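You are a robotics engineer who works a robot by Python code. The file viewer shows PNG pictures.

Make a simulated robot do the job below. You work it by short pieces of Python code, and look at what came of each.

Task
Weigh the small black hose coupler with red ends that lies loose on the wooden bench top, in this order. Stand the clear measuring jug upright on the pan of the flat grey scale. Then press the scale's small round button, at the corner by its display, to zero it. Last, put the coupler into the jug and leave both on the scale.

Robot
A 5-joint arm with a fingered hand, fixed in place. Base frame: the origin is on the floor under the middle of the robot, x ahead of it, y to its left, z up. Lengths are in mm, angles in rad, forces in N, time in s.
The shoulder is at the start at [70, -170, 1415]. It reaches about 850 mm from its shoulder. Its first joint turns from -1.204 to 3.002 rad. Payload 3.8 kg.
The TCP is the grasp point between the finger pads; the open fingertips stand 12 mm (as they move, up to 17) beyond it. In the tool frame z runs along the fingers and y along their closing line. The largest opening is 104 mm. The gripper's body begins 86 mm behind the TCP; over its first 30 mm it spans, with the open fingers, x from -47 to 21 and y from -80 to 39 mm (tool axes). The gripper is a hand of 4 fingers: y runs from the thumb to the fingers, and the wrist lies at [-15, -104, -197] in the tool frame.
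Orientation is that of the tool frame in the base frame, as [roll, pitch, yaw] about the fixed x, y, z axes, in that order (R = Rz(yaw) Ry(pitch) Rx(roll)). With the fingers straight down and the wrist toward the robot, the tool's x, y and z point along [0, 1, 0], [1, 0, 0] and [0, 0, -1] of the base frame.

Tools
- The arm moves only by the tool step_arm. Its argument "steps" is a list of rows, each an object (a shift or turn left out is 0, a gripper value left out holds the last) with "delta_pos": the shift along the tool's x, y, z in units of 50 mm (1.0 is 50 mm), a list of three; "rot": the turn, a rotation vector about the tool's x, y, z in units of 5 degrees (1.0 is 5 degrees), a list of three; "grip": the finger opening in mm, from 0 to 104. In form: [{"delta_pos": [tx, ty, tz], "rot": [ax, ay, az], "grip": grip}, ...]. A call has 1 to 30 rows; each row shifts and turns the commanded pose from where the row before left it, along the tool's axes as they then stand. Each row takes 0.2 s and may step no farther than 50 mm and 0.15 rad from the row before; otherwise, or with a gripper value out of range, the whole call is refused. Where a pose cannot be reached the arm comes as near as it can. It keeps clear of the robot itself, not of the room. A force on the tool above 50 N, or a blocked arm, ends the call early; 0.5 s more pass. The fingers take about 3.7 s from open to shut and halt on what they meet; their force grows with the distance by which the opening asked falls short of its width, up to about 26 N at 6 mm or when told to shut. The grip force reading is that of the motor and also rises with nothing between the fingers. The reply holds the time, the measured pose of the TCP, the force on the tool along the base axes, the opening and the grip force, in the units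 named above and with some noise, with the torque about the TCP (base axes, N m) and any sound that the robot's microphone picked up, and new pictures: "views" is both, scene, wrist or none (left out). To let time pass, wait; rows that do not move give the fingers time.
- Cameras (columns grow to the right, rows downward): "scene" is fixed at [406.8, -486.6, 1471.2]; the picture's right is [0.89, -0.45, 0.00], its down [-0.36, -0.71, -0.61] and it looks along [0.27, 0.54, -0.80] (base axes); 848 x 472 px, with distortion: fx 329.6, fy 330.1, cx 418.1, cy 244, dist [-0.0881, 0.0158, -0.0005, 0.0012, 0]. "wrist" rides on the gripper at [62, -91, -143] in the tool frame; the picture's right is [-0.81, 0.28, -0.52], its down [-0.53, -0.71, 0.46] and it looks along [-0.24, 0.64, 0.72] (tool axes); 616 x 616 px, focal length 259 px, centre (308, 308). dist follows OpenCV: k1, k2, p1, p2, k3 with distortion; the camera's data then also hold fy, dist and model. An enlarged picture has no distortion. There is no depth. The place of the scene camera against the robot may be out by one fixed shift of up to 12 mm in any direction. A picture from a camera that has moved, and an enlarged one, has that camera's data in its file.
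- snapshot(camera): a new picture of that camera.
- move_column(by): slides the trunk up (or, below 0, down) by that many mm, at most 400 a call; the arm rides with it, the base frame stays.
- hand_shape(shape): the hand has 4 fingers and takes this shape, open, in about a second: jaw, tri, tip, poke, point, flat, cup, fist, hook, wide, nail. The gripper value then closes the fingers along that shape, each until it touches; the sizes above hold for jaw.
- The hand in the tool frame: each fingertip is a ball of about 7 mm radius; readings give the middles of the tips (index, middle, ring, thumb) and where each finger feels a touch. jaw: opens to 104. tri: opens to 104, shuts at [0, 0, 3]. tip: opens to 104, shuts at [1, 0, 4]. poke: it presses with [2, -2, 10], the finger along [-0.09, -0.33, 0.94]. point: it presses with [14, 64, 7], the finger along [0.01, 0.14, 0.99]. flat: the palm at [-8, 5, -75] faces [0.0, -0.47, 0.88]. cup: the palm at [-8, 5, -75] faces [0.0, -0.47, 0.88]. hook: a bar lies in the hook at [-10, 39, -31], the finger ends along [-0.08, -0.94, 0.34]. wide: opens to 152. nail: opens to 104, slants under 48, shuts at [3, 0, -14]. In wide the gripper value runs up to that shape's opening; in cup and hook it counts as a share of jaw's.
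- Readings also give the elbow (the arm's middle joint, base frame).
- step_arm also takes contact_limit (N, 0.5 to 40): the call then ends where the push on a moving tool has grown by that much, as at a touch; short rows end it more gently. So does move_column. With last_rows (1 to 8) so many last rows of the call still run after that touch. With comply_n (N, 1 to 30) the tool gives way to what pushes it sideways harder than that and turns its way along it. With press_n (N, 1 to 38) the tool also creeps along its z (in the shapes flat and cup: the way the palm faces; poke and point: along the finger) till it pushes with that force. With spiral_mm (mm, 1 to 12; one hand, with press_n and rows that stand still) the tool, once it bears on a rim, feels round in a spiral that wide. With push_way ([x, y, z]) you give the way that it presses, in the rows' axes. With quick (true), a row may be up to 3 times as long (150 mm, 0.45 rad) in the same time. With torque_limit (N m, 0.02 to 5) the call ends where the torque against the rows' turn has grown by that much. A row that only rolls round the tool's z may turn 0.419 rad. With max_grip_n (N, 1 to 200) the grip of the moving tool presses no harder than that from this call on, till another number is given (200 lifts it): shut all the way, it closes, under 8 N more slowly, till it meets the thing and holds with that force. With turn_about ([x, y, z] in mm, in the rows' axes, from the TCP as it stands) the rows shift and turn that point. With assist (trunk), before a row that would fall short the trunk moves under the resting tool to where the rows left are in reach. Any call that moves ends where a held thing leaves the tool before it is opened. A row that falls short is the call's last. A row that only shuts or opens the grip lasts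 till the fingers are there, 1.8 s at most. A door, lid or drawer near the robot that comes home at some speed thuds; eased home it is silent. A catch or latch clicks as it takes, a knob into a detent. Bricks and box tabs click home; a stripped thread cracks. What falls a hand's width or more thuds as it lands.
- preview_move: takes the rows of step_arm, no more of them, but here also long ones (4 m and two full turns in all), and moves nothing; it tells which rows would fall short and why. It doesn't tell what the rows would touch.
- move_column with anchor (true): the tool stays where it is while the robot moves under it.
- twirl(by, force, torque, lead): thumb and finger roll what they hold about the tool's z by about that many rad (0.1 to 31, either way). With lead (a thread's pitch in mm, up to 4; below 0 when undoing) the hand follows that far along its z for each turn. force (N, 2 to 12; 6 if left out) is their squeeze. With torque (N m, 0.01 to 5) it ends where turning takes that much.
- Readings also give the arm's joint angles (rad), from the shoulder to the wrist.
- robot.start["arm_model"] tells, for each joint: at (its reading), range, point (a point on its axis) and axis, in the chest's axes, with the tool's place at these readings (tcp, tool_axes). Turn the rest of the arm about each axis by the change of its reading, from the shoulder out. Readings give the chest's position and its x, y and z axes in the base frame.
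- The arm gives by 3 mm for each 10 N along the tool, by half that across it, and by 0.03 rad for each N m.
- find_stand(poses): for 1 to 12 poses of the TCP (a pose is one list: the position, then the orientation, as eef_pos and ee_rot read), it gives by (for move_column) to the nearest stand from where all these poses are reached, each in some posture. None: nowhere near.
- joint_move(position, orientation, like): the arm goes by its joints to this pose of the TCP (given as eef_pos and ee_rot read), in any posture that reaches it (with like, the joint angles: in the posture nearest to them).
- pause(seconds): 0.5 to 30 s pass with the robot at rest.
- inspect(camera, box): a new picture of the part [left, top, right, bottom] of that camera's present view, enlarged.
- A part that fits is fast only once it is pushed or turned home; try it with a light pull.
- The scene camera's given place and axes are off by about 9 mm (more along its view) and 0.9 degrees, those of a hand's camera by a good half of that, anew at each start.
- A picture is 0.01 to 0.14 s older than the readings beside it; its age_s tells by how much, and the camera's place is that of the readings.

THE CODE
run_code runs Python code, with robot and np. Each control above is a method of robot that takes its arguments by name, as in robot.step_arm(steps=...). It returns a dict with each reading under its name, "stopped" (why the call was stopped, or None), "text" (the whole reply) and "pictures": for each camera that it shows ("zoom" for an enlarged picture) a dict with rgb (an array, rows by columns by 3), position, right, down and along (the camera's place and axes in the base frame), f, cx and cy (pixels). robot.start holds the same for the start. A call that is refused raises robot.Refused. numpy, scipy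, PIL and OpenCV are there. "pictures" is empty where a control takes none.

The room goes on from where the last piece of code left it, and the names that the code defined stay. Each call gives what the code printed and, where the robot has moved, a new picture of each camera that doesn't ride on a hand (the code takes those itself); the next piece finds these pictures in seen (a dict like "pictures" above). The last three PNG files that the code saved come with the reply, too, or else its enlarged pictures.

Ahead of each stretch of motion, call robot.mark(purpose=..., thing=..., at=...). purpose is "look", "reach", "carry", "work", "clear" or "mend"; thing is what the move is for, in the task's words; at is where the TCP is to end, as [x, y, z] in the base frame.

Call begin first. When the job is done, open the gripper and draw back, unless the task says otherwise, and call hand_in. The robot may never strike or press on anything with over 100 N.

Request:
begin()

```text
The code runs in /workdir/runs/start0.
t: 0.0
eef_pos: [577.9, -152.6, 1216.2]
ee_rot: [-3.142, -0.003, 1.573]
ft_force: [-0.1, 0.7, -0.3]
torque: [0.0, 0.0, -0.01]
opening: 103.7
grip_force: 0.1
shape: jaw
fingertips: [[5.9, 58.3, 2.7], [-10.9, 59.2, 3.5], [-27.7, 59.5, 0.0], [0.3, -59.1, 1.8]]
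joint angles: [0.714, -0.003, 0.0, 1.937, 0.0, -2.005, 0.0]
elbow: [314.4, -167.8, 1177.0]
trunk travel left (down, up): [-868.0, 72.0]
chest position: [0.1, 0.0, 1414.7]
chest axes: [[1.0, 0.0, -0.0001], [0.0, 1.0, 0.0001], [0.0001, -0.0001, 1.0]]
at 0 s; pictures: scene
```

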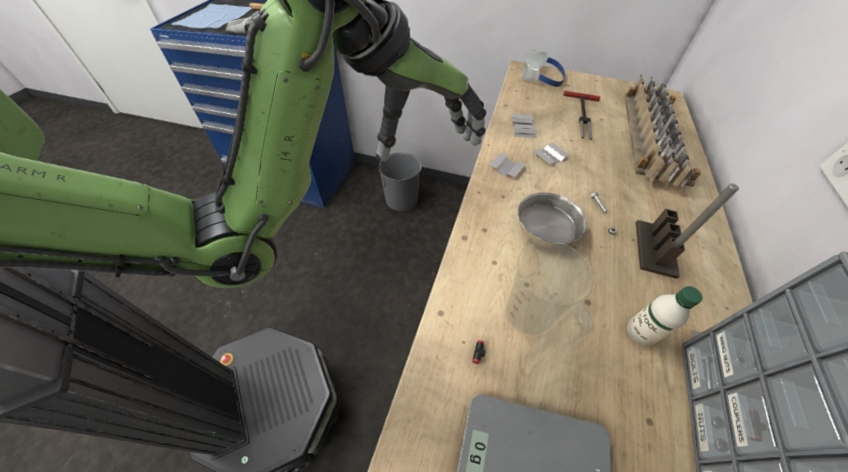

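```python
from PIL import Image
import json
s=robot.start
print({k:(v if k not in('pictures',) else None) for k,v in s.items()})
w=robot.snapshot(camera='wrist')
p=w['pictures']['wrist']
print({k:v for k,v in p.items() if k!='rgb'})
Image.fromarray(p['rgb']).save('w0.png')
sc=robot.snapshot(camera='scene')['pictures']['scene']
print({k:v for k,v in sc.items() if k!='rgb'})
z=robot.inspect(camera='scene',box=[440,200,680,400])['pictures']['zoom']
print({k:v for k,v in z.items() if k!='rgb'},z['rgb'].shape)
Image.fromarray(z['rgb']).save('z0.png')
z2=robot.inspect(camera='scene',box=[420,320,640,472])['pictures']['zoom']
Image.fromarray(z2['rgb']).save('z1.png')
```

```text
{'stopped': None, 'text': 't: 0.0\neef_pos: [577.9, -152.6, 1216.2]\nee_rot: [-3.142, -0.003, 1.573]\nft_force: [-0.1, 0.7, -0.3]\ntorque: [0.0, 0.0, -0.01]\nopening: 103.7\ngrip_force: 0.1\nshape: jaw\nfingertips: [[5.9, 58.3, 2.7], [-10.9, 59.2, 3.5], [-27.7, 59.5, 0.0], [0.3, -59.1, 1.8]]\njoint angles: [0.714, -0.003, 0.0, 1.937, 0.0, -2.005, 0.0]\nelbow: [314.4, -167.8, 1177.0]\ntrunk travel left (down, up): [-868.0, 72.0]\nchest position: [0.1, 0.0, 1414.7]\nchest axes: [[1.0, 0.0, -0.0001], [0.0, 1.0, 0.0001], [0.0001, -0.0001, 1.0]]', 't': 0.0, 'eef_pos': [577.9, -152.6, 1216.2], 'ee_rot': [-3.142, -0.003, 1.573], 'ft_force': [-0.1, 0.7, -0.3], 'torque': [0.0, 0.0, -0.01], 'opening': 103.7, 'grip_force': 0.1, 'shape': 'jaw', 'fingertips': [[5.9, 58.3, 2.7], [-10.9, 59.2, 3.5], [-27.7, 59.5, 0.0], [0.3, -59.1, 1.8]], 'joint angles': [0.714, -0.003, 0.0, 1.937, 0.0, -2.005, 0.0], 'elbow': [314.4, -167.8, 1177.0], 'trunk travel left (down, up)': [-868.0, 72.0], 'chest position': [0.1, 0.0, 1414.7], 'chest axes': [[1.0, 0.0, -0.0001], [0.0, 1.0, 0.0001], [0.0001, -0.0001, 1.0]], 'pictures': None, 'arm_model':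 {'at': [0.71349, -0.00419, 0.0, 1.93732, 0.0, -2.00503, 0.00052], 'range': [[-1.15192, 2.96706], [-0.40143, 2.56563], [0.0, 0.0], [0.03491, 2.51327], [0.0, 0.0], [-2.00713, 2.00713], [-3.00197, 3.00197]], 'point': [[69.9, -100.2, 0.1], [69.9, -169.4, 0.1], [136.6, -169.0, -76.9], [314.5, -168.0, -237.2], [383.4, -168.0, -171.2], [474.3, -168.3, -1.2], [507.4, -168.0, -45.1]], 'axis': [[0.0, -1.0, 0.0001], [-0.7561, -0.0001, -0.6545], [0.0, 0.0, 0.0], [0.0028, -1.0, -0.0031], [0.0, 0.0, 0.0], [0.0028, -1.0, -0.0031], [0.6019, 0.0041, -0.7986]], 'slides': [False, False, False, False, False, False, False], 'tcp': [578.7, -152.3, -198.4], 'tool_axes': [[-0.0023, 1.0, 0.0034], [1.0, 0.0023, 0.0001], [0.0001, 0.0034, -1.0]]}}
{'position': array([ 488.,  -91., 1362.]), 'right': array([ 0.2778, -0.8115,  0.514 ]), 'down': array([-0.7114, -0.5334, -0.4578]), 'along': array([ 0.6457, -0.2385, -0.7254]), 'f': 258.8, 'cx': 308.0, 'cy': 308.0, 'age_s': 0.08}
{'position': array([ 406.8, -486.6, 1471.2]), 'right': array([ 0.8927, -0.4506,  0.    ]), 'down': array([-0.3585, -0.7104, -0.6057]), 'along': array([ 0.2729,  0.5407, -0.7957]), 'f': 329.6, 'cx': 418.1, 'cy': 244.0, 'fy': 330.1, 'dist': array([-0.0881,  0.0158, -0.0005,  0.0012,  0.    ]), 'model': 'radial', 'age_s': 0.114}
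{'position': array([ 406.8, -486.6, 1471.2]), 'right': array([ 0.8927, -0.4506,  0.    ]), 'down': array([-0.3585, -0.7104, -0.6057]), 'along': array([ 0.2729,  0.5407, -0.7957]), 'f': 732.3, 'cx': 87.1, 'cy': 102.8, 'age_s': 0.114} (475, 848, 3)
at 0 s; pictures: w0.png, z0.png, z1.png
```

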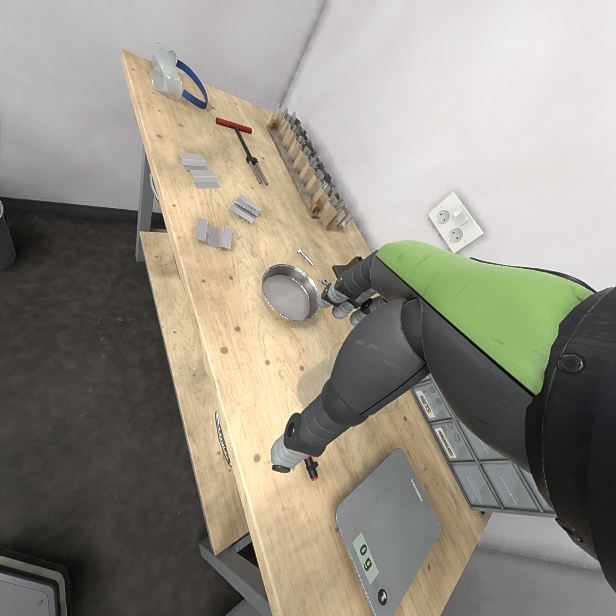

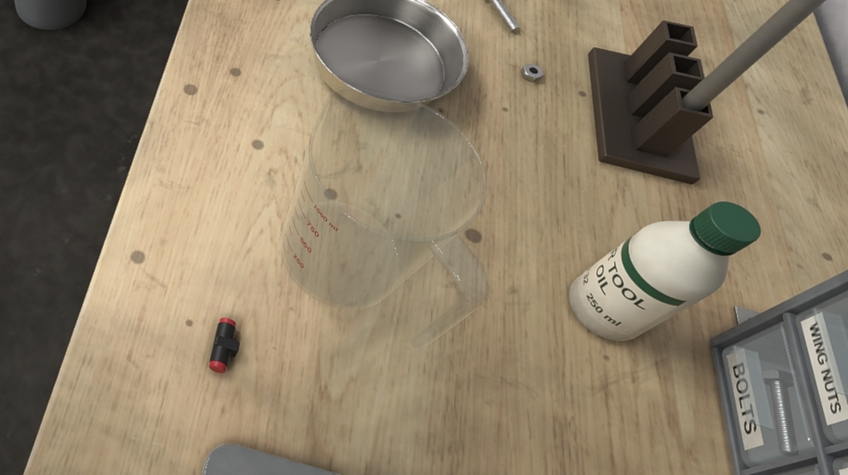

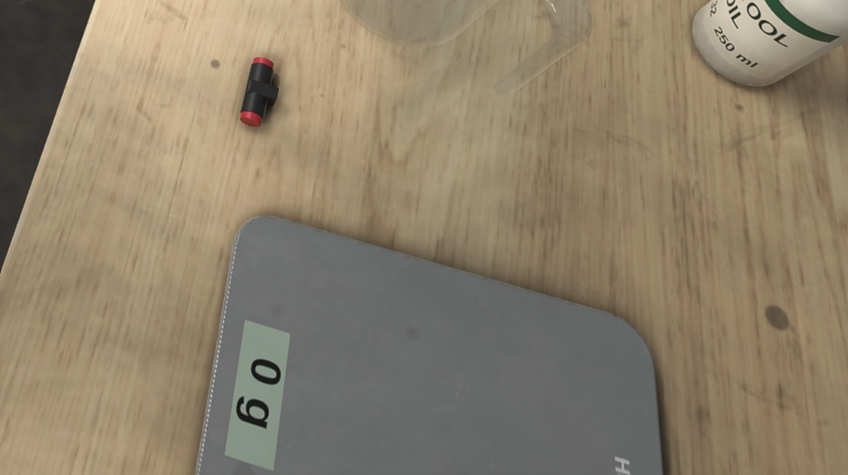

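```python
import cv2
from scipy.spatial.transform import Rotation as Rot
def ray(p,u,v):
    if 'dist' in p:
        K=np.array([[p['f'],0,p['cx']],[0,p['fy'],p['cy']],[0,0,1]])
        x,y=cv2.undistortPointsIter(np.array([[[u,v]]],float),K,np.array(p['dist']),None,None,(3,100,1e-9))[0,0]
    else:
        x=(u-p['cx'])/p['f'];y=(v-p['cy'])/p['f']
    d=x*np.array(p['right'])+y*np.array(p['down'])+np.array(p['along'])
    return np.array(p['position'],float),d/np.linalg.norm(d)
def onz(p,u,v,z):
    o,d=ray(p,u,v);return o+d*(z-o[2])/d[2]
def tri(*rs):
    A=np.zeros((3,3));b=np.zeros(3)
    for o,d in rs:
        M=np.eye(3)-np.outer(d,d);A+=M;b+=M@o
    x=np.linalg.solve(A,b)
    return x,[float(np.linalg.norm(np.cross(x-o,d))) for o,d in rs]
def proj(p,X):
    X=np.atleast_2d(X)-p['position']
    c=np.stack([X@p['right'],X@p['down'],X@p['along']],1)
    if 'dist' in p:
        K=np.array([[p['f'],0,p['cx']],[0,p['fy'],p['cy']],[0,0,1]])
        return cv2.projectPoints(c,np.zeros(3),np.zeros(3),K,np.array(p['dist']))[0][:,0]
    return np.stack([c[:,0]/c[:,2]*p['f']+p['cx'],c[:,1]/c[:,2]*p['f']+p['cy']],1)
def zoom(cam,box,name):
    z=robot.inspect(camera=cam,box=box)['pictures']['zoom']
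    Image.fromarray(z['rgb']).save(name);return z
np.set_printoptions(precision=3,suppress=True)
W0=p;S0=sc;Z0=z;Z1=z2
WA=zoom('wrist',[280,436,460,616],'wa.png')
WB=zoom('wrist',[190,220,370,400],'wb.png')
SB=zoom('scene',[495,230,615,360],'sb.png')
print(WA['rgb'].shape,SB['rgb'].shape)
```

```text
(616, 616, 3) (475, 848, 3)
at 0 s; pictures: wa.png, wb.png, sb.png
```

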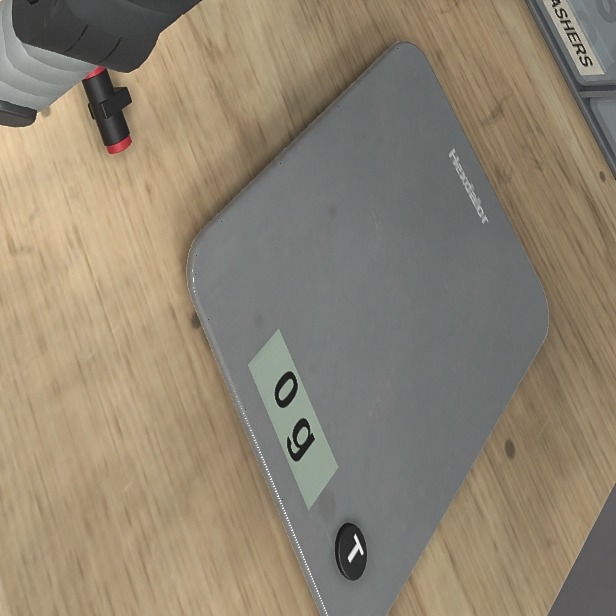

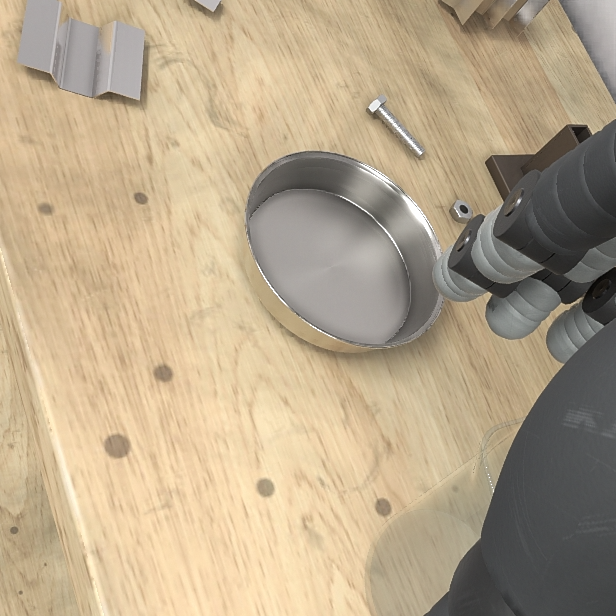

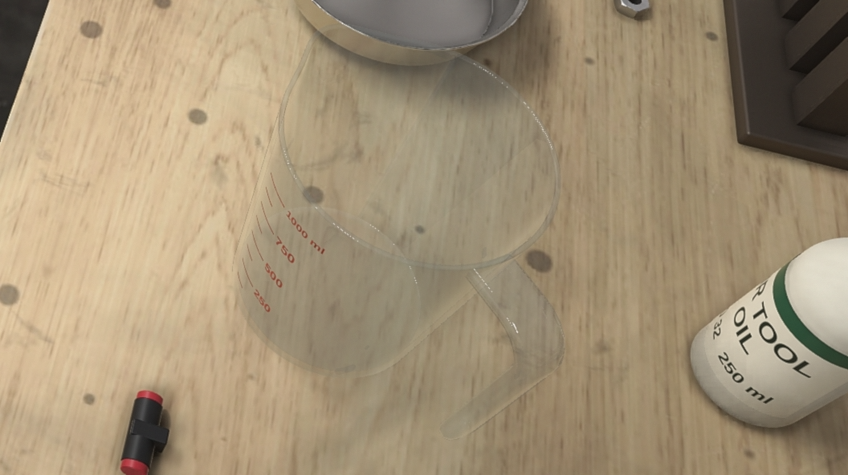

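```python
pairs=[('k1',Z0,(190.5,90),WB,(117,446)),('k2',Z0,(235.5,72),WB,(163,373)),('k3',Z0,(258,145),WB,(265,487)),('k4',Z0,(330,194),WB,(383,507)),('nut',Z0,(534,70),WB,(464,209)),
('d1',Z1,(245,320),WA,(248,364)),('d2',Z1,(290,334),WA,(279,329)),('d3',Z1,(273,470),WA,(338,467)),('d4',Z1,(225,455),WA,(309,509)),('cend',Z1,(250,119),WA,(119,147)),('ksm',Z1,(215,64),WA,(45,112)),('corner',S0,(512,61),W0,(122,50))]
for n,a,pa,b,pb in pairs:
    print(n,tri(ray(a,*pa),ray(b,*pb)))
```

```text
k1 (array([ 706.514, -122.195,  886.143]), [2.0056271903439047, 2.0056271903441445])
k2 (array([ 760.326, -123.369,  886.625]), [2.003394232103725, 2.003394232103938])
k3 (array([ 728.945, -209.047,  886.362]), [1.8851518892874854, 1.8851518892875732])
k4 (array([ 755.866, -284.188,  888.225]), [1.5792085303558057, 1.5792085303557089])
nut (array([1028.065, -264.455,  895.21 ]), [2.4233273683409577, 2.4233273683410377])
d1 (array([ 511.342, -461.029,  910.868]), [2.254853121170315, 2.2548531211702856])
d2 (array([ 528.899, -477.172,  911.215]), [2.2729279837323695, 2.2729279837325405])
d3 (array([ 488.254, -521.091,  912.58 ]), [2.561096342076111, 2.5610963420761665])
d4 (array([ 470.616, -505.513,  912.364]), [2.495851530086911, 2.495851530087014])
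cend (array([ 574.231, -371.1  ,  899.117]), [2.6655520369618597, 2.6655520369620054])
ksm (array([ 576.052, -329.467,  889.723]), [2.6003125775653837, 2.600312577565445])
corner (array([1376.337,  582.093,  877.366]), [5.587099630046921, 5.587099630046934])
at 0 s; pictures: none, as the robot has not moved
```

```python
def zavg(cam,box,n=4):
    zs=[robot.inspect(camera=cam,box=box)['pictures']['zoom'] for i in range(n)]
    z=dict(zs[0]);z['rgb']=np.mean([a['rgb'] for a in zs],0).astype(np.uint8);return z
SJ=zavg('scene',[495,222,615,362])
def enh(img,box=None,sc=2,clip=4):
    if box: img=img[box[1]:box[3],box[0]:box[2]]
    img=cv2.resize(img,None,fx=sc,fy=sc,interpolation=cv2.INTER_CUBIC)
    lab=cv2.cvtColor(img,cv2.COLOR_RGB2LAB)
    lab[...,0]=cv2.createCLAHE(clip,(4,4)).apply(lab[...,0])
    return cv2.cvtColor(lab,cv2.COLOR_LAB2RGB)
Image.fromarray(enh(SJ['rgb'],[200,0,620,475],2,3)).save('sj.png')
for n,uv in dict(a=(188,265),b=(405,40),c=(548,320),btn=(351,551)).items(): print(n,onz(WA,*uv,911))
print(onz(Z1,250,215,911),onz(Z1,640,325,911))
```

```text
a [ 535.905 -416.138  911.   ]
b [ 692.022 -551.461  911.   ]
c [ 582.288 -676.304  911.   ]
btn [ 459.565 -533.481  911.   ]
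[ 544.227 -418.886  911.   ] [ 699.039 -557.58   911.   ]
at 0 s; pictures: sj.png
```

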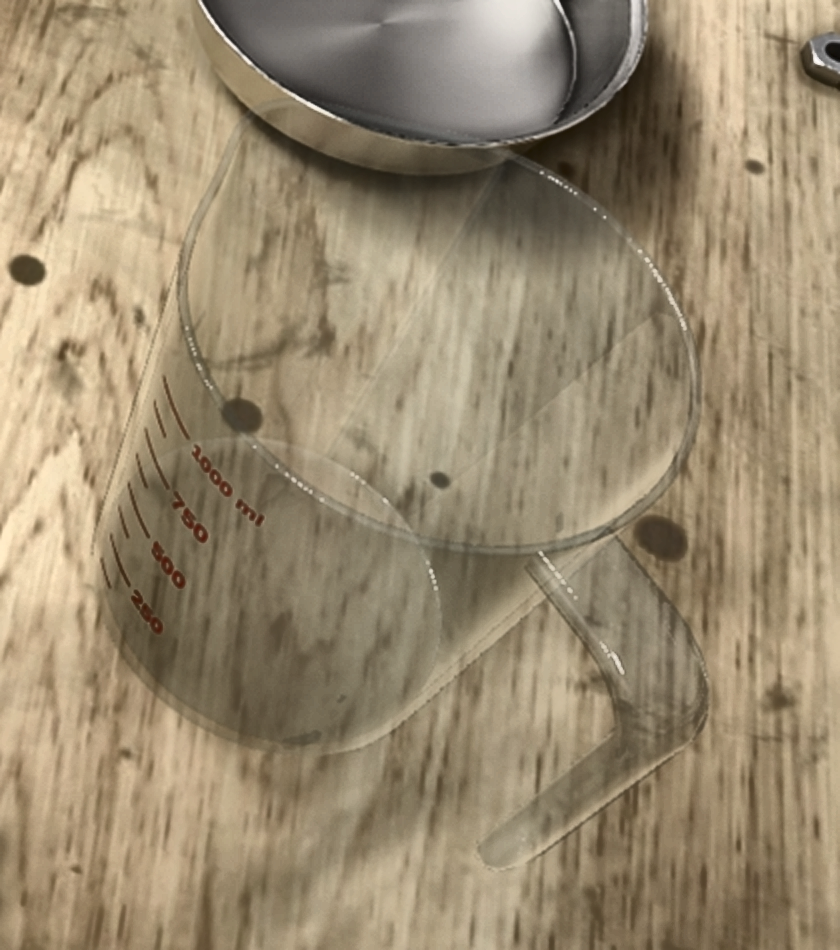

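```python
from scipy.optimize import least_squares
def e2(pts): return [((u+.5)/2-.5+200,(v+.5)/2-.5) for u,v in pts]
rim=e2([(178,290),(186,350),(213,405),(250,452),(320,505),(400,540),(480,554),(560,552),(620,530),(670,490),(697,440),(702,390),(690,320),(655,260),(605,208),(550,171),(510,150)])
base=e2([(92,560),(100,610),(125,665),(170,710),(230,742),(300,756),(360,750),(400,730)])
ZT=887.5
def res(q):
    x,y,rb,rt,h=q
    return [np.hypot(*(onz(SJ,u,v,ZT+h)[:2]-[x,y]))-rt for u,v in rim]+[np.hypot(*(onz(SJ,u,v,ZT+2)[:2]-[x,y]))-rb for u,v in base]
r=least_squares(res,[720,-360,50,60,150]);print(r.x,np.round(r.fun,1))
JUG=r.x
for n,uv in dict(spout=(265,103),hl=(530,562),hr=(617,535),hc1=(618,720),hc2=(708,700),hend=(490,865)).items():
    u,v=e2([uv])[0]
    print(n,[ (h,onz(SJ,u,v,ZT+h)[:2]-JUG[:2]) for h in (30,50,110,130,JUG[4])])
for uv in [(263,60),(250,120),(275,92)]: print(onz(Z1,*uv,ZT+8))
for uv in [(94,70),(119,148)]: print(onz(WA,*uv,ZT+8))
print('bottle',onz(Z0,615,300,ZT), 'bowl',onz(Z0,378,62,ZT), 'cab',onz(S0,685,345,ZT),onz(S0,695,470,ZT))
print('edge',onz(S0,512,61,ZT),onz(S0,440,265,ZT),onz(S0,368,470,ZT),onz(W0,272,615,ZT))
```

```text
[ 727.531 -335.235   51.15    61.53   146.554] [-1.  -0.1  0.2  0.6  0.4  0.  -0.4  0.2  0.   0.1  0.  -0.4  0.3  0.2
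  0.2 -0.2  0.2  0.1 -0.2  0.6  0.3 -0.4 -0.6 -0.   0.1]
spout [(30, array([ 94.078, 131.929])), (50, array([ 79.095, 121.696])), (110, array([34.146, 90.998])), (130, array([19.162, 80.765])), (np.float64(146.55424784581186), array([ 6.761, 72.295]))]
hl [(30, array([ 55.678, -33.695])), (50, array([ 42.082, -37.945])), (110, array([  1.294, -50.696])), (130, array([-12.302, -54.946])), (np.float64(146.55424784581186), array([-23.556, -58.465]))]
hr [(30, array([ 83.658, -38.397])), (50, array([ 69.052, -42.477])), (110, array([ 25.231, -54.719])), (130, array([ 10.624, -58.799])), (np.float64(146.55424784581186), array([ -1.466, -62.177]))]
hc1 [(30, array([ 44.085, -79.977])), (50, array([ 30.908, -82.555])), (110, array([ -8.624, -90.291])), (130, array([-21.802, -92.87 ])), (np.float64(146.55424784581186), array([-32.709, -95.004]))]
hc2 [(30, array([ 69.898, -86.676])), (50, array([ 55.788, -89.013])), (110, array([ 13.459, -96.023])), (130, array([ -0.651, -98.359])), (np.float64(146.55424784581186), array([ -12.33 , -100.293]))]
hend [(30, array([-13.676, -94.578])), (50, array([-24.767, -96.63 ])), (110, array([ -58.04 , -102.783])), (130, array([ -69.131, -104.834])), (np.float64(146.55424784581186), array([ -78.311, -106.532]))]
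[ 605.893 -342.856  895.5  ]
[ 577.728 -371.117  895.5  ]
[ 601.207 -363.564  895.5  ]
[ 599.838 -347.021  895.5  ]
[ 571.799 -372.633  895.5  ]
bottle [ 905.929 -471.643  887.5  ] bowl [ 902.815 -179.194  887.5  ] cab [ 950.428 -533.403  887.5  ] [ 791.876 -678.287  887.5  ]
edge [1370.187  573.69   887.5  ] [ 623.29  -160.894  887.5  ] [ 346.764 -437.372  887.5  ] [ 404.133 -359.546  887.5  ]
at 0 s; pictures: none, as the robot has not moved
```

```python
AM=robot.start['arm_model']
AT=np.array(AM['at']);PT=np.array(AM['point']);AX=np.array(AM['axis']);RG=np.array(AM['range'])
ACT=[0,1,3,5,6]
T0=np.array(AM['tcp']);R0=np.array(AM['tool_axes']).T
u_,_,vt=np.linalg.svd(R0);R0=u_@vt
def rodr(a,t):
    a=a/np.linalg.norm(a);K=np.array([[0,-a[2],a[1]],[a[2],0,-a[0]],[-a[1],a[0],0]])
    return np.eye(3)+np.sin(t)*K+(1-np.cos(t))*K@K
def fk(q,cz,full=False):
    R=np.eye(3);t=np.array([0.1,0,cz]);pts=[]
    for k,i in enumerate(ACT):
        pts.append(R@PT[i]+t)
        Ri=rodr(AX[i],q[k]-AT[i]);t=t+R@(PT[i]-Ri@PT[i]);R=R@Ri
    return (R@T0+t,R@R0,pts) if full else (R@T0+t,R@R0)
Q0=AT[ACT]
def ik(pos,vt_,vb,cz,q0=Q0,off=np.zeros(3)):
    vt_=np.array(vt_,float);vt_/=np.linalg.norm(vt_);vb=np.array(vb,float);vb/=np.linalg.norm(vb)
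    def f(q):
        p,R=fk(q,cz);return np.r_[p+R@off-pos,300*(R@vt_-vb)]
    lo,hi=RG[ACT,0],RG[ACT,1]
    r=least_squares(f,np.clip(q0,lo+1e-4,hi-1e-4),bounds=(lo,hi));return r.x,np.linalg.norm(r.fun)
def head(v): return np.degrees(np.arctan2(v[1],v[0]))
print(fk(Q0,1414.7))
# scale outline
def line(a,b): a=onz(WA,*a,911)[:2];b=onz(WA,*b,911)[:2];return a,(b-a)/np.linalg.norm(b-a)
L=[line((195,295),(326,612)),line((205,225),(390,48)),line((422,52),(543,292)),line((543,345),(391,612))]
C=[]
for i in range(4):
    (a,d),(b,e)=L[i],L[(i+1)%4];t=np.linalg.solve(np.c_[d,-e],b-a);C.append(a+t[0]*d);print(head(d),C[-1])
C=np.array(C);SC=C.mean(0);print('scale',SC,[np.linalg.norm(C[i]-C[i-1]) for i in range(4)])
for n,pos in dict(rimnear=[668,-330,1005],rimfar=[787,-340,1005],plnear=[515,-548,1030],plfar=[635,-548,1030],btn=[460,-533,922],coup=[588,-359,895],inj=[575,-552,960]).items():
    for cz in (1480,1414.7,1350,1280,1200):
        q,e=ik(np.array(pos,float),[0,0,1],[0,0,-1],cz,[.5,.3,1.2,-1,0]);P,R,pts=fk(q,cz,True)
        print(n,cz,q,round(e,1),'yhead',round(head(R[:,1])),'elbow',pts[2].round())
```

```text
(array([ 578.8, -152.3, 1216.3]), array([[-0.002,  1.   ,  0.   ],
       [ 1.   ,  0.002,  0.003],
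       [ 0.003,  0.   , -1.   ]]))
-131.89555510781932 [ 539.1   -408.467]
-42.3305000634923 [ 700.525 -555.51 ]
-132.0226451562442 [ 584.354 -684.428]
138.3498225295089 [ 421.486 -539.571]
scale [ 561.366 -546.994] [np.float64(176.12906055307846), np.float64(218.35614527807164), np.float64(173.5384408434343), np.float64(217.9669204073102)]
rimnear 1480 [ 0.627  0.249  0.929 -0.954  0.339] 0.0 yhead -24 elbow [ 287. -253. 1231.]
rimnear 1414.7 [ 0.632  0.269  1.149 -1.185  0.364] 0.0 yhead -26 elbow [ 287. -260. 1168.]
rimnear 1350 [ 0.683  0.284  1.288 -1.378  0.37 ] 0.0 yhead -28 elbow [ 299. -265. 1116.]
rimnear 1280 [ 0.775  0.297  1.376 -1.559  0.355] 0.0 yhead -29 elbow [ 318. -269. 1069.]
rimnear 1200 [ 0.918  0.305  1.41  -1.728  0.308] 0.0 yhead -28 elbow [ 345. -271. 1027.]
rimfar 1480 [ 1.035  0.221  0.193 -0.528  0.185] 59.0 yhead -19 elbow [ 370. -244. 1337.]
rimfar 1414.7 [ 1.133  0.229  0.194 -0.645  0.161] 36.5 yhead -19 elbow [ 382. -247. 1302.]
rimfar 1350 [ 1.235  0.237  0.195 -0.766  0.13 ] 20.1 yhead -19 elbow [ 391. -249. 1269.]
rimfar 1280 [ 1.349  0.244  0.197 -0.893  0.09 ] 9.2 yhead -18 elbow [ 398. -252. 1236.]
rimfar 1200 [ 1.478  0.251  0.201 -1.027  0.04 ] 5.3 yhead -16 elbow [ 400. -254. 1199.]
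plnear 1480 [ 0.386  0.63   1.168 -1.327  1.136] 0.0 yhead -75 elbow [ 201. -369. 1237.]
plnear 1414.7 [ 0.449  0.67   1.292 -1.572  1.193] 0.0 yhead -83 elbow [ 212. -380. 1188.]
plnear 1350 [ 0.536  0.707  1.375 -1.764  1.188] 0.0 yhead -87 elbow [ 227. -390. 1143.]
plnear 1280 [ 0.649  0.744  1.439 -1.917  1.112] 0.0 yhead -87 elbow [ 245. -399. 1099.]
plnear 1200 [ 0.806  0.775  1.468 -2.007  0.921] 4.9 yhead -82 elbow [ 266. -407. 1053.]
plfar 1480 [ 0.995  0.521  0.178 -0.64   0.466] 2.3 yhead -48 elbow [ 333. -338. 1345.]
plfar 1414.7 [ 0.846  0.551  0.684 -1.057  0.615] 0.0 yhead -54 elbow [ 306. -347. 1245.]
plfar 1350 [ 0.871  0.58   0.859 -1.268  0.627] 0.0 yhead -57 elbow [ 306. -355. 1190.]
plfar 1280 [ 0.953  0.604  0.954 -1.433  0.578] 0.0 yhead -57 elbow [ 315. -362. 1142.]
plfar 1200 [ 1.096  0.62   0.982 -1.562  0.458] 0.0 yhead -54 elbow [ 329. -367. 1100.]
btn 1480 [ 0.169  0.587  1.099 -0.995  1.137] 0.0 yhead -66 elbow [ 147. -357. 1206.]
btn 1414.7 [ 0.19   0.635  1.299 -1.347  1.317] 0.0 yhead -80 elbow [ 151. -371. 1152.]
btn 1350 [ 0.276  0.67   1.403 -1.66   1.451] 0.0 yhead -94 elbow [ 171. -380. 1102.]
btn 1280 [ 0.393  0.708  1.469 -1.927  1.514] 0.0 yhead -104 elbow [ 196. -390. 1053.]
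btn 1200 [ 0.483  0.763  1.57  -2.007  1.318] 18.9 yhead -96 elbow [ 210. -404.  997.]
coup 1480 [ 0.417  0.287  0.863 -0.698  0.444] 0.0 yhead -28 elbow [ 229. -265. 1194.]
coup 1414.7 [ 0.357  0.32   1.186 -0.98   0.512] 0.0 yhead -31 elbow [ 210. -276. 1123.]
coup 1350 [ 0.363  0.351  1.401 -1.218  0.564] 0.0 yhead -34 elbow [ 211. -286. 1063.]
coup 1280 [ 0.419  0.379  1.563 -1.453  0.597] 0.0 yhead -38 elbow [ 225. -295. 1004.]
coup 1200 [ 0.533  0.404  1.68  -1.693  0.597] 0.0 yhead -41 elbow [ 254. -303.  946.]
inj 1480 [ 0.689  0.529  0.457 -0.698  0.704] 0.0 yhead -55 elbow [ 279. -341. 1273.]
inj 1414.7 [ 0.592  0.574  0.853 -1.064  0.846] 0.0 yhead -62 elbow [ 254. -354. 1195.]
inj 1350 [ 0.609  0.613  1.041 -1.31   0.901] 0.0 yhead -67 elbow [ 253. -365. 1139.]
inj 1280 [ 0.677  0.649  1.165 -1.516  0.898] 0.0 yhead -71 elbow [ 263. -375. 1088.]
inj 1200 [ 0.796  0.682  1.244 -1.691  0.822] 0.0 yhead -71 elbow [ 279. -383. 1037.]
at 0 s; pictures: none, as the robot has not moved
```

```python
def pose(r): return np.array(r['eef_pos'],float),Rot.from_euler('xyz',r['ee_rot']).as_matrix()
def qof(r): return np.array(r['joint angles'])[ACT],r['chest position'][2]
cur=robot.start
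def drawtips(z,r,name):
    P,R=pose(r);X=P+np.array(r['fingertips'])@R.T
    im=z['rgb'].copy()
    for x,uv in zip(X,proj(z,X)):
        rad=7*z['f']/((x-z['position'])@z['along'])
        cv2.circle(im,(int(uv[0]*16),int(uv[1]*16)),int(rad*16),(255,0,0),1,cv2.LINE_AA,4)
    Image.fromarray(im).save(name)
drawtips(zavg('scene',[365,90,505,170],1),cur,'t1.png')
drawtips(zavg('wrist',[230,270,450,490],1),cur,'t2.png')
# grasp pose on the rim
def rimpose(c,depth=24,tilt=10,cz=1414.7,back=0):
    h=np.radians(-25)
    t=np.radians(tilt)
    for _ in range(8):
        rr=JUG[3]-1.5-(JUG[3]-JUG[2])*depth/JUG[4]
        pos=np.array([c[0]-rr*np.cos(h),c[1]-rr*np.sin(h),ZT+JUG[4]-depth])
        q,e=ik(pos,[0,-np.sin(t),np.cos(t)],[0,0,-1],cz,[.6,.3,1.2,-1,.3],off=np.array([-4,0,3.]))
        P,R=fk(q,cz);h=np.radians(head(R[:,1]))
    return q,P,R,e
q,P,R,e=rimpose(JUG[:2]);print(q,P,R,e,head(R[:,1]))
offJ=R.T@(np.r_[JUG[:2],ZT]-P);upJ=R.T@[0,0,1];hdJ=R.T@[np.cos(np.radians(-97)),np.sin(np.radians(-97)),0]
for cz in (1480,1414.7):
    q2,e=ik(np.array([572,-557,911.]),upJ,[0,0,1],cz,q,off=offJ);P2,R2=fk(q2,cz);print(q2,e,P2,head(R2[:,1]),head(R2@hdJ))
```

```text
[ 0.519  0.254  1.304 -1.041  0.303] [ 673.34  -311.936 1013.009] [[ 0.332  0.929  0.164]
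 [ 0.943 -0.327 -0.058]
 [ 0.     0.174 -0.985]] 2.532933324160444e-12 -19.376443790308826
[ 0.207  0.63   1.4   -1.07   0.907] 2.13073032605672e-13 [ 536.924 -509.575 1036.509] -49.62447942484742 -127.24803563453861
[ 0.275  0.663  1.538 -1.321  0.944] 2.918805402664295e-12 [ 541.764 -506.352 1036.509] -55.27494711857348 -132.89850332826467
at 0 s; pictures: t1.png, t2.png
```

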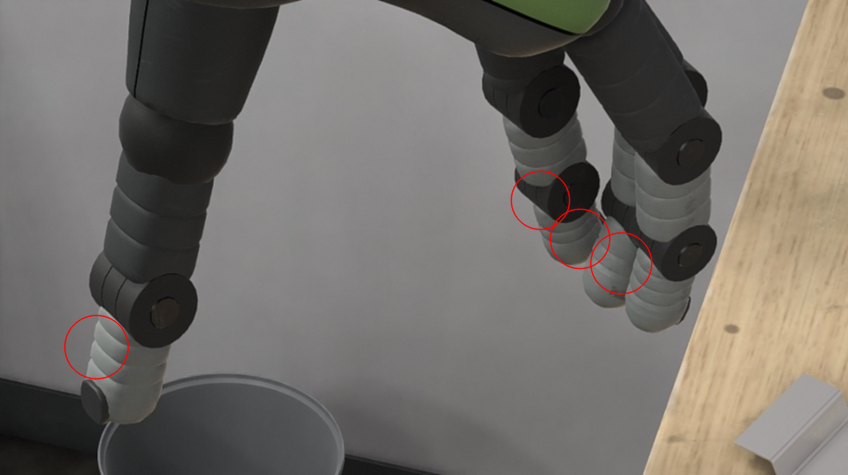

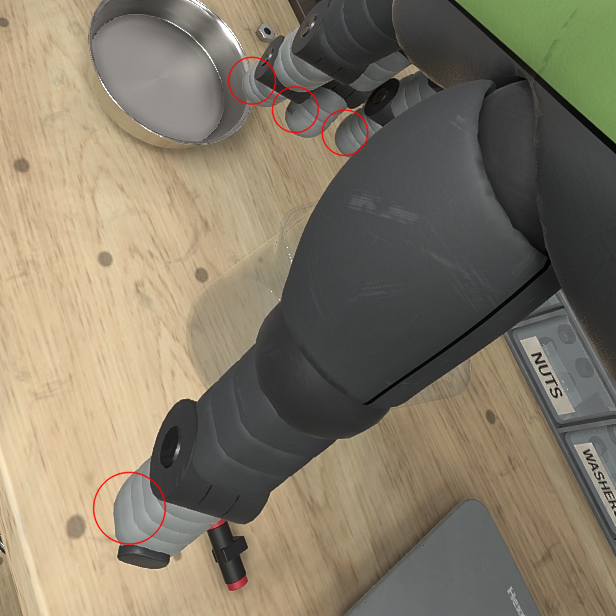

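```python
def tiles(cam,boxes): return [robot.inspect(camera=cam,box=list(b))['pictures']['zoom'] for b in boxes]
def wtiles(): return tiles('wrist',[(x,y,x+216,y+216) for x in (0,200,400) for y in (0,200,400)])
ST=tiles('scene',[(x,y,x+220,y+124) for x in (370,560) for y in (40,145,250,348)])
WT0=wtiles()
GX0,GX1,GY0,GY1=350,1250,-750,250
def ortho(ts,z,res=1.0,ext=None):
    x0,x1,y0,y1=ext or (GX0,GX1,GY0,GY1)
    xs=np.arange(x0,x1,res);ys=np.arange(y1,y0,-res);X,Y=np.meshgrid(xs,ys)
    Pp=np.c_[X.ravel(),Y.ravel(),np.full(X.size,z)];out=np.zeros(X.shape+(3,),np.uint8)
    for t in ts:
        uv=proj(t,Pp).reshape(X.shape+(2,)).astype(np.float32);h,w=t['rgb'].shape[:2]
        m=(uv[...,0]>2)&(uv[...,0]<w-3)&(uv[...,1]>2)&(uv[...,1]<h-3)&(((Pp-t['position'])@t['along']).reshape(X.shape)>0)
        out[m]=cv2.remap(t['rgb'],uv[...,0],uv[...,1],cv2.INTER_LINEAR)[m]
    return out
OS=ortho(ST,ZT);OW=ortho(WT0,ZT)
Image.fromarray(np.hstack([OS,OW])).save('o.png')
def woodmask(o):
    f=cv2.GaussianBlur(o,(0,0),2).astype(int);return (f[...,0]-f[...,2]>18)&(f[...,0]>f[...,1])&(f[...,0]>70)
def hp(o):
    g=cv2.cvtColor(o,cv2.COLOR_RGB2GRAY).astype(np.float32);return cv2.GaussianBlur(g,(0,0),1)-cv2.GaussianBlur(g,(0,0),6)
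def match(A,B,hw=18,sr=22,st=24):
    a,b,ma,mb=hp(A),hp(B),woodmask(A),woodmask(B);out=[]
    for y in range(hw+sr,A.shape[0]-hw-sr,st):
        for x in range(hw+sr,A.shape[1]-hw-sr,st):
            if ma[y-hw:y+hw,x-hw:x+hw].mean()<.99 or mb[y-hw:y+hw,x-hw:x+hw].mean()<.99: continue
            c=cv2.matchTemplate(b[y-hw-sr:y+hw+sr,x-hw-sr:x+hw+sr],a[y-hw:y+hw,x-hw:x+hw],cv2.TM_CCOEFF_NORMED)
            _,m,_,(i,j)=cv2.minMaxLoc(c)
            if m>.65 and 0<i<2*sr and 0<j<2*sr:
                di=.5*(c[j,i-1]-c[j,i+1])/(c[j,i-1]-2*m+c[j,i+1]);dj=.5*(c[j-1,i]-c[j+1,i])/(c[j-1,i]-2*m+c[j+1,i])
                out.append([GX0+x,GY1-y,GX0+x+i+di-sr,GY1-(y+j+dj-sr),m])
    return np.array(out)
M0=match(OS,OW);print(len(M0));print(np.c_[M0[:,:2],M0[:,2:4]-M0[:,:2],M0[:,4]][::6])
```

```text
286
[[1038.     210.      -8.819   -4.173    0.978]
 [ 990.     162.      -7.816   -3.122    0.96 ]
 [1014.     138.      -8.183   -2.887    0.968]
 [ 990.     114.      -7.394   -1.736    0.968]
 [ 990.      90.      -7.573   -2.26     0.95 ]
 [1134.      90.     -10.419   -2.74     0.954]
 [1038.      66.      -8.293   -1.858    0.945]
 [1158.      42.     -11.161   -2.553    0.94 ]
 [1158.      18.     -10.771   -2.192    0.865]
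 [ 894.      -6.      -6.035   -0.804    0.982]
 [ 822.     -30.      -4.995   -0.146    0.996]
 [ 966.     -30.      -6.744   -1.261    0.918]
 [1134.     -30.     -11.206   -2.667    0.888]
 [ 822.     -54.      -4.924   -0.086    0.993]
 [ 966.     -54.      -6.823   -0.91     0.978]
 [1110.     -54.      -9.339   -0.777    0.971]
 [ 774.     -78.      -4.758   -0.18     0.985]
 [1062.     -78.      -8.59    -1.322    0.96 ]
 [1206.     -78.     -11.843   -1.195    0.981]
 [ 846.    -102.      -4.626   -0.214    0.723]
 [1158.    -102.     -10.618   -1.181    0.951]
 [ 774.    -126.      -4.602   -0.013    0.992]
 [1110.    -126.      -8.838   -0.338    0.973]
 [ 702.    -150.      -4.532   -0.172    0.97 ]
 [1038.    -150.      -7.318    0.296    0.802]
 [ 678.    -174.      -4.516   -0.112    0.959]
 [ 822.    -174.      -4.978   -0.239    0.927]
 [ 630.    -198.      -4.619   -0.083    0.75 ]
 [ 774.    -198.      -4.525   -0.251    0.964]
 [1158.    -198.     -10.176    0.238    0.979]
 [ 678.    -222.      -4.361    0.3      0.925]
 [1038.    -222.      -7.726   -0.095    0.878]
 [ 582.    -246.      -4.89    -0.46     0.966]
 [ 726.    -246.      -4.259    0.224    0.982]
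 [1110.    -246.      -9.136    0.21     0.91 ]
 [ 678.    -270.      -3.956    0.023    0.864]
 [ 846.    -270.      -4.733   -0.2      0.885]
 [ 798.    -294.      -4.238    0.337    0.863]
 [ 510.    -318.      -5.477   -0.764    0.859]
 [ 894.    -318.      -5.168    0.184    0.839]
 [ 870.    -342.      -3.934    0.899    0.7  ]
 [ 534.    -366.      -4.979   -1.26     0.978]
 [ 558.    -390.      -5.42    -1.669    0.937]
 [ 462.    -438.      -6.562   -3.22     0.938]
 [ 678.    -462.      -4.772   -2.003    0.882]
 [ 750.    -534.      -4.405   -1.507    0.911]
 [ 774.    -582.      -3.594   -1.459    0.979]
 [ 822.    -606.      -3.853   -1.084    0.959]]
at 0 s; pictures: o.png
```

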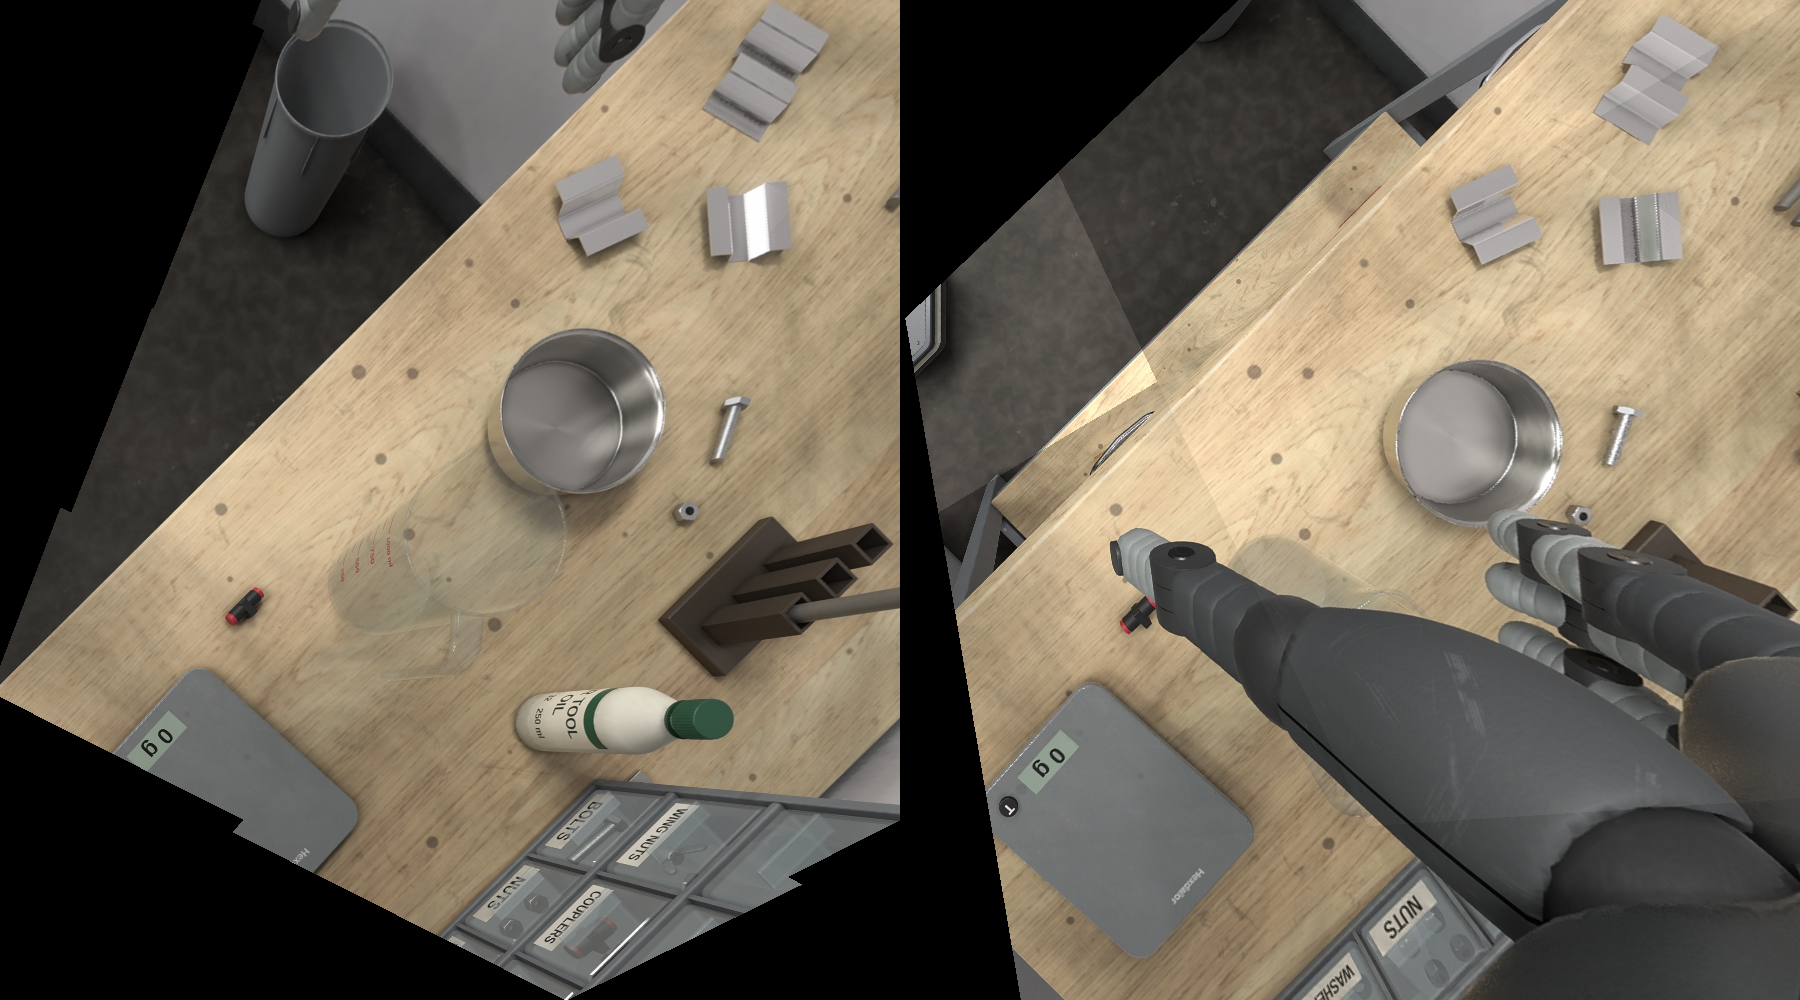

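```python
def rows_from(P,R,poses,grips=None):
    rows=[]
    for k,(p,r) in enumerate(poses):
        row={'delta_pos':(R.T@(p-P)/50).tolist(),'rot':(Rot.from_matrix(R.T@r).as_rotvec()/np.radians(5)).tolist()}
        if grips is not None: row['grip']=float(grips if np.isscalar(grips) else grips[k])
        rows.append(row);P,R=p,r
    return rows
def ease(n): 
    s=np.arange(1,n+1)/n;return .5*s+.5*(3*s*s-2*s**3)
def lin(P,R,P1,R1,n,e=True):
    rv=Rot.from_matrix(R.T@R1).as_rotvec()
    return [(P+(P1-P)*s,R@Rot.from_rotvec(rv*s).as_matrix()) for s in (ease(n) if e else np.arange(1,n+1)/n)]
def feas(poses,q,cz):
    out=[]
    for p,r in poses:
        q,e=ik(p,r.T@[0,0,1],[0,0,1],cz,q)
        if e>2: print('short',p,e)
        out.append(fk(q,cz))
    return out,q
def show(r): print(r['text'])
qg,Pg,Rg,e=rimpose(JUG[:2]+[-2,5])
P,R=pose(cur);q,cz=qof(cur)
Ppre=Pg+[0,0,3]-80*Rg[:,2]
path,qe=feas(lin(P,R,Ppre,Rg,8),q,cz)
rows=rows_from(P,R,path,56)
print(robot.preview_move(steps=rows)['text'])
VIEWS=[dict(t=WT0,pose=pose(cur),M=M0)]
robot.mark(purpose='reach',thing='clear measuring jug',at=Pg.tolist())
cur=robot.step_arm(steps=rows,views='wrist');show(cur);print(path[-1][0],Rot.from_matrix(path[-1][1]).as_euler('xyz'),qe)
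Image.fromarray(robot.snapshot(camera='wrist')['pictures']['wrist']['rgb']).save('w.png')
```

```text
every row is in reach
fingertips at the last pose, as now bent (base frame): [[715.0, -317.0, 1102.0], [710.0, -334.0, 1102.0], [703.0, -349.0, 1106.0], [605.0, -282.0, 1083.0]]
t: 2.1
eef_pos: [658.4, -303.5, 1094.0]
ee_rot: [2.97, -0.001, 1.209]
ft_force: [0.0, 0.6, 0.7]
torque: [0.03, 0.0, -0.02]
opening: 55.4
grip_force: 0.1
shape: jaw
fingertips: [[7.0, 35.1, 4.2], [-10.8, 34.9, 2.8], [-27.4, 36.2, 0.1], [-1.4, -36.2, 3.7]]
joint angles: [0.55, 0.267, 0.0, 1.552, 0.0, -1.325, 0.316]
elbow: [266.9, -260.4, 1152.4]
joints allow a turn about the tool's z of: [0.0, 0.0]
trunk travel left (down, up): [-868.0, 72.0]
chest position: [0.1, -0.3, 1414.7]
chest axes: [[1.0, 0.0, 0.0], [0.0, 1.0, 0.0003], [0.0, -0.0003, 1.0]]
[ 658.007 -302.884 1094.793] [ 2.967 -0.     1.209] [ 0.549  0.269  1.557 -1.327  0.315]
at 2 s; pictures: scene, w.png
```

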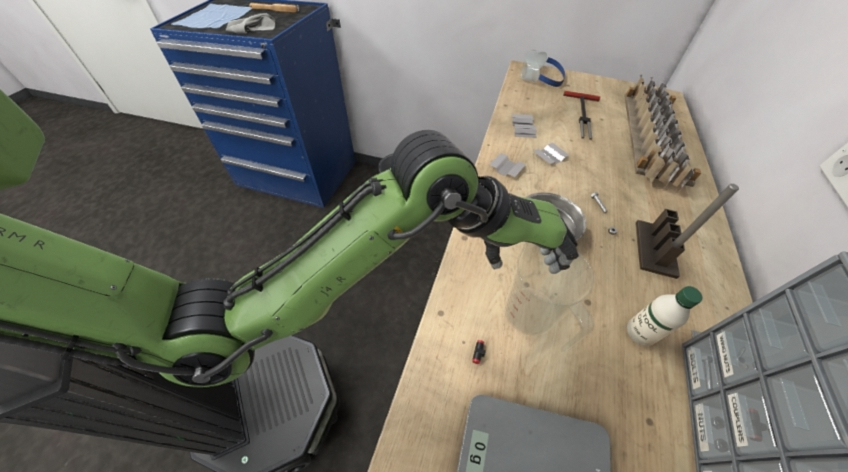

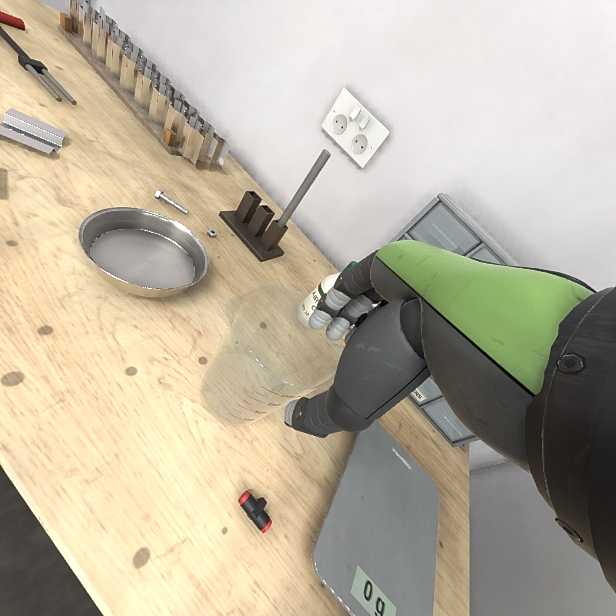

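```python
def addview():
    t=wtiles();M=match(OS,ortho(t,887.5));VIEWS.append(dict(t=t,pose=pose(cur),M=M));print('matches',len(M))
addview()
def camR(p): return np.c_[p['right'],p['down'],p['along']]
def corr(p,c):
    Rc=camR(p);R2=Rc@Rot.from_rotvec(c[3:]).as_matrix();o=dict(p)
    o['position']=p['position']+Rc@c[:3];o['right'],o['down'],o['along']=R2.T;return o
def meancam(ts):
    o=dict(ts[0])
    for k in('position','right','down','along'): o[k]=np.mean([t[k] for t in ts],0)
    return o
def remap_pts(p,c,xy,z):
    d=(np.c_[xy,np.full(len(xy),887.5)]-p['position'])@camR(p);pc=corr(p,c);d=d@camR(pc).T
    return (pc['position']+d*((z-pc['position'][2])/d[:,2])[:,None])[:,:2]
TIPS=[]
def calib(zprior=None):
    def f(x):
        cs,cw,z=x[:6],x[6:12],x[12];r=[cs[:3]/7,cs[3:]/.011,cw[:3]/3,cw[3:]/.006]
        for k,V in enumerate(VIEWS):
            e=x[13+6*k:19+6*k];M=V['M']
            r+= [(remap_pts(S0,cs,M[:,:2],z)-remap_pts(meancam(V['t']),cw+e,M[:,2:4],z)).ravel()/1.0,e[:3]/.5,e[3:]/.0015]
        for zc,uv,X in TIPS:
            o,d=ray(corr(zc,cs),*uv);r.append(np.cross(X-o,d)/2)
        if zprior: r.append([(z-zprior[0])/zprior[1]])
        return np.concatenate(r)
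    x0=np.zeros(13+6*len(VIEWS));x0[12]=887.5
    r=least_squares(f,x0,loss='soft_l1',x_scale='jac');sd=np.sqrt(np.diag(np.linalg.inv(r.jac.T@r.jac)))
    print('cs',r.x[:6],'cw',r.x[6:12],'z',r.x[12],'sd',sd[:13],'med',np.median(abs(r.fun)));return r.x[:6],r.x[6:12],r.x[12]
CS,CW,ZB=calib()
zs=zavg('scene',[470,215,600,290],1);drawtips(corr(zs,CS),cur,'t1.png')
zw=zavg('wrist',[185,270,365,450],1);drawtips(corr(zw,CW),cur,'t2.png')
```

```text
matches 254
cs [ -5.72  -13.216   4.085  -0.008   0.004   0.002] cw [-2.368 -0.226  1.02   0.008  0.009  0.003] z 900.6615774968485 sd [2.109 2.915 2.398 0.001 0.003 0.004 2.828 2.502 2.624 0.003 0.003 0.004
 4.184] med 0.19632205758009036
at 2 s; pictures: t1.png, t2.png
```

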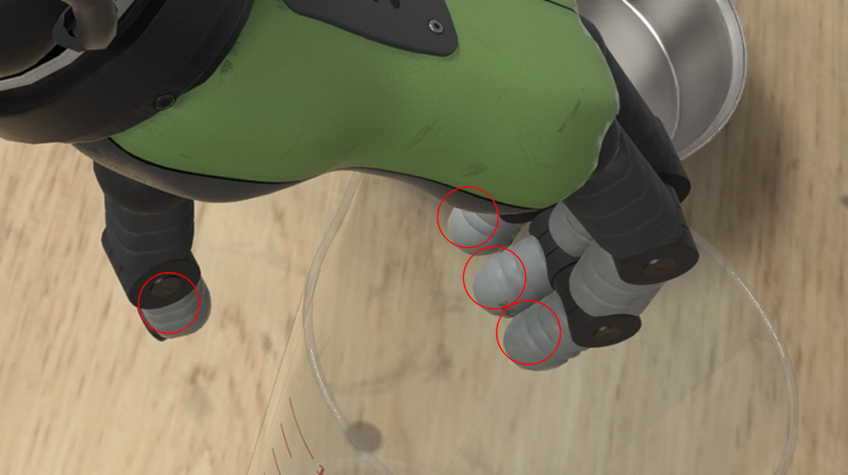

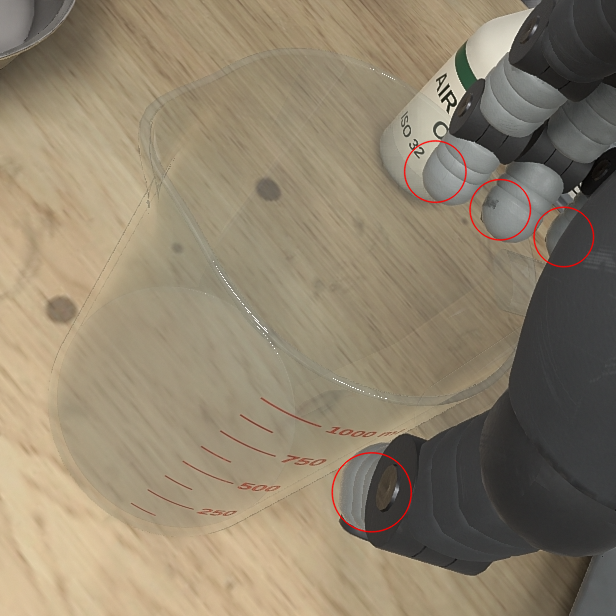

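```python
ZT=ZB
SJc=corr(SJ,CS);zwc=corr(zw,CW)
rimw=[(290,47),(340,56),(385,73),(188,230),(215,271),(262,333),(335,384),(385,402),(440,404),(490,385)]
basew=[(50,400),(62,455),(100,505),(150,530),(195,536)]
def res(q):
    x,y,rb,rt,h=q;o=[]
    for p_,rm,bs in((SJc,rim,base),(zwc,rimw,basew)):
        o+=[np.hypot(*(onz(p_,u,v,ZT+h)[:2]-[x,y]))-rt for u,v in rm]+[np.hypot(*(onz(p_,u,v,ZT+2)[:2]-[x,y]))-rb for u,v in bs]
    return o
r=least_squares(res,JUG);JUG=r.x;print(JUG,np.round(r.fun,1))
for n,a,pa,b,pb in pairs: print(n,tri(ray(corr(a,CS),*pa),ray(corr(b,CW),*pb)))
WAc=corr(WA,CW);ZS=ZT+22
def line(a,b): a=onz(WAc,*a,ZS)[:2];b=onz(WAc,*b,ZS)[:2];return a,(b-a)/np.linalg.norm(b-a)
L=[line((195,295),(326,612)),line((205,225),(390,48)),line((422,52),(543,292)),line((543,345),(391,612))]
C=[]
for i in range(4):
    (a,d),(b,e)=L[i],L[(i+1)%4];t=np.linalg.solve(np.c_[d,-e],b-a);C.append(a+t[0]*d)
C=np.array(C);SC=C.mean(0);print(C,SC,onz(WAc,351,551,ZS+2))
qg,Pg,Rg,e=rimpose(JUG[:2]);print(Pg,head(Rg[:,1]))
```

```text
[ 722.999 -328.873   50.619   60.253  143.323] [-0.5  0.2  0.3  0.5 -0.  -0.5 -1.  -0.4 -0.4 -0.1  0.1 -0.2  0.6  0.6
  0.7  0.3  0.7 -0.3 -0.3  0.7  0.6  0.  -0.2  0.4  0.4 -0.1 -1.1 -0.8
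  1.2 -0.6  0.1  0.1  0.3  0.1 -0.  -0.9 -0.6 -0.1 -0.3  0.5]
k1 (array([ 703.917, -121.203,  899.786]), [0.07359764499091058, 0.07359764499104311])
k2 (array([ 756.503, -122.548,  900.394]), [0.013656177967239662, 0.013656177967091562])
k3 (array([ 726.093, -205.869,  899.545]), [0.10533039882325854, 0.10533039882329491])
k4 (array([ 752.693, -279.426,  901.025]), [0.31403066531624024, 0.31403066531638685])
nut (array([1019.197, -261.314,  909.309]), [0.1718339459657827, 0.17183394596553062])
d1 (array([ 513.055, -452.419,  919.451]), [0.20111853244757244, 0.20111853244744257])
d2 (array([ 530.346, -468.479,  919.776]), [0.0674688802171468, 0.06746888021711128])
d3 (array([ 490.213, -512.124,  920.025]), [0.009453934562739779, 0.009453934562661982])
d4 (array([ 472.816, -496.572,  919.831]), [0.18369750462320047, 0.1836975046233386])
cend (array([ 574.929, -363.845,  909.564]), [0.3959450488980322, 0.39594504889799453])
ksm (array([ 576.73 , -322.987,  900.758]), [0.24533594974999115, 0.24533594975010364])
corner (array([1360.268,  563.671,  890.646]), [0.2286196353990145, 0.22861963539914978])
[[ 542.371 -399.672]
 [ 700.275 -545.545]
 [ 586.098 -670.158]
 [ 427.727 -526.066]] [ 564.118 -535.36 ] [ 464.81  -518.674  924.662]
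[ 669.802 -306.271 1022.939] -19.05089593444131
at 2 s; pictures: none, as the robot has not moved
```

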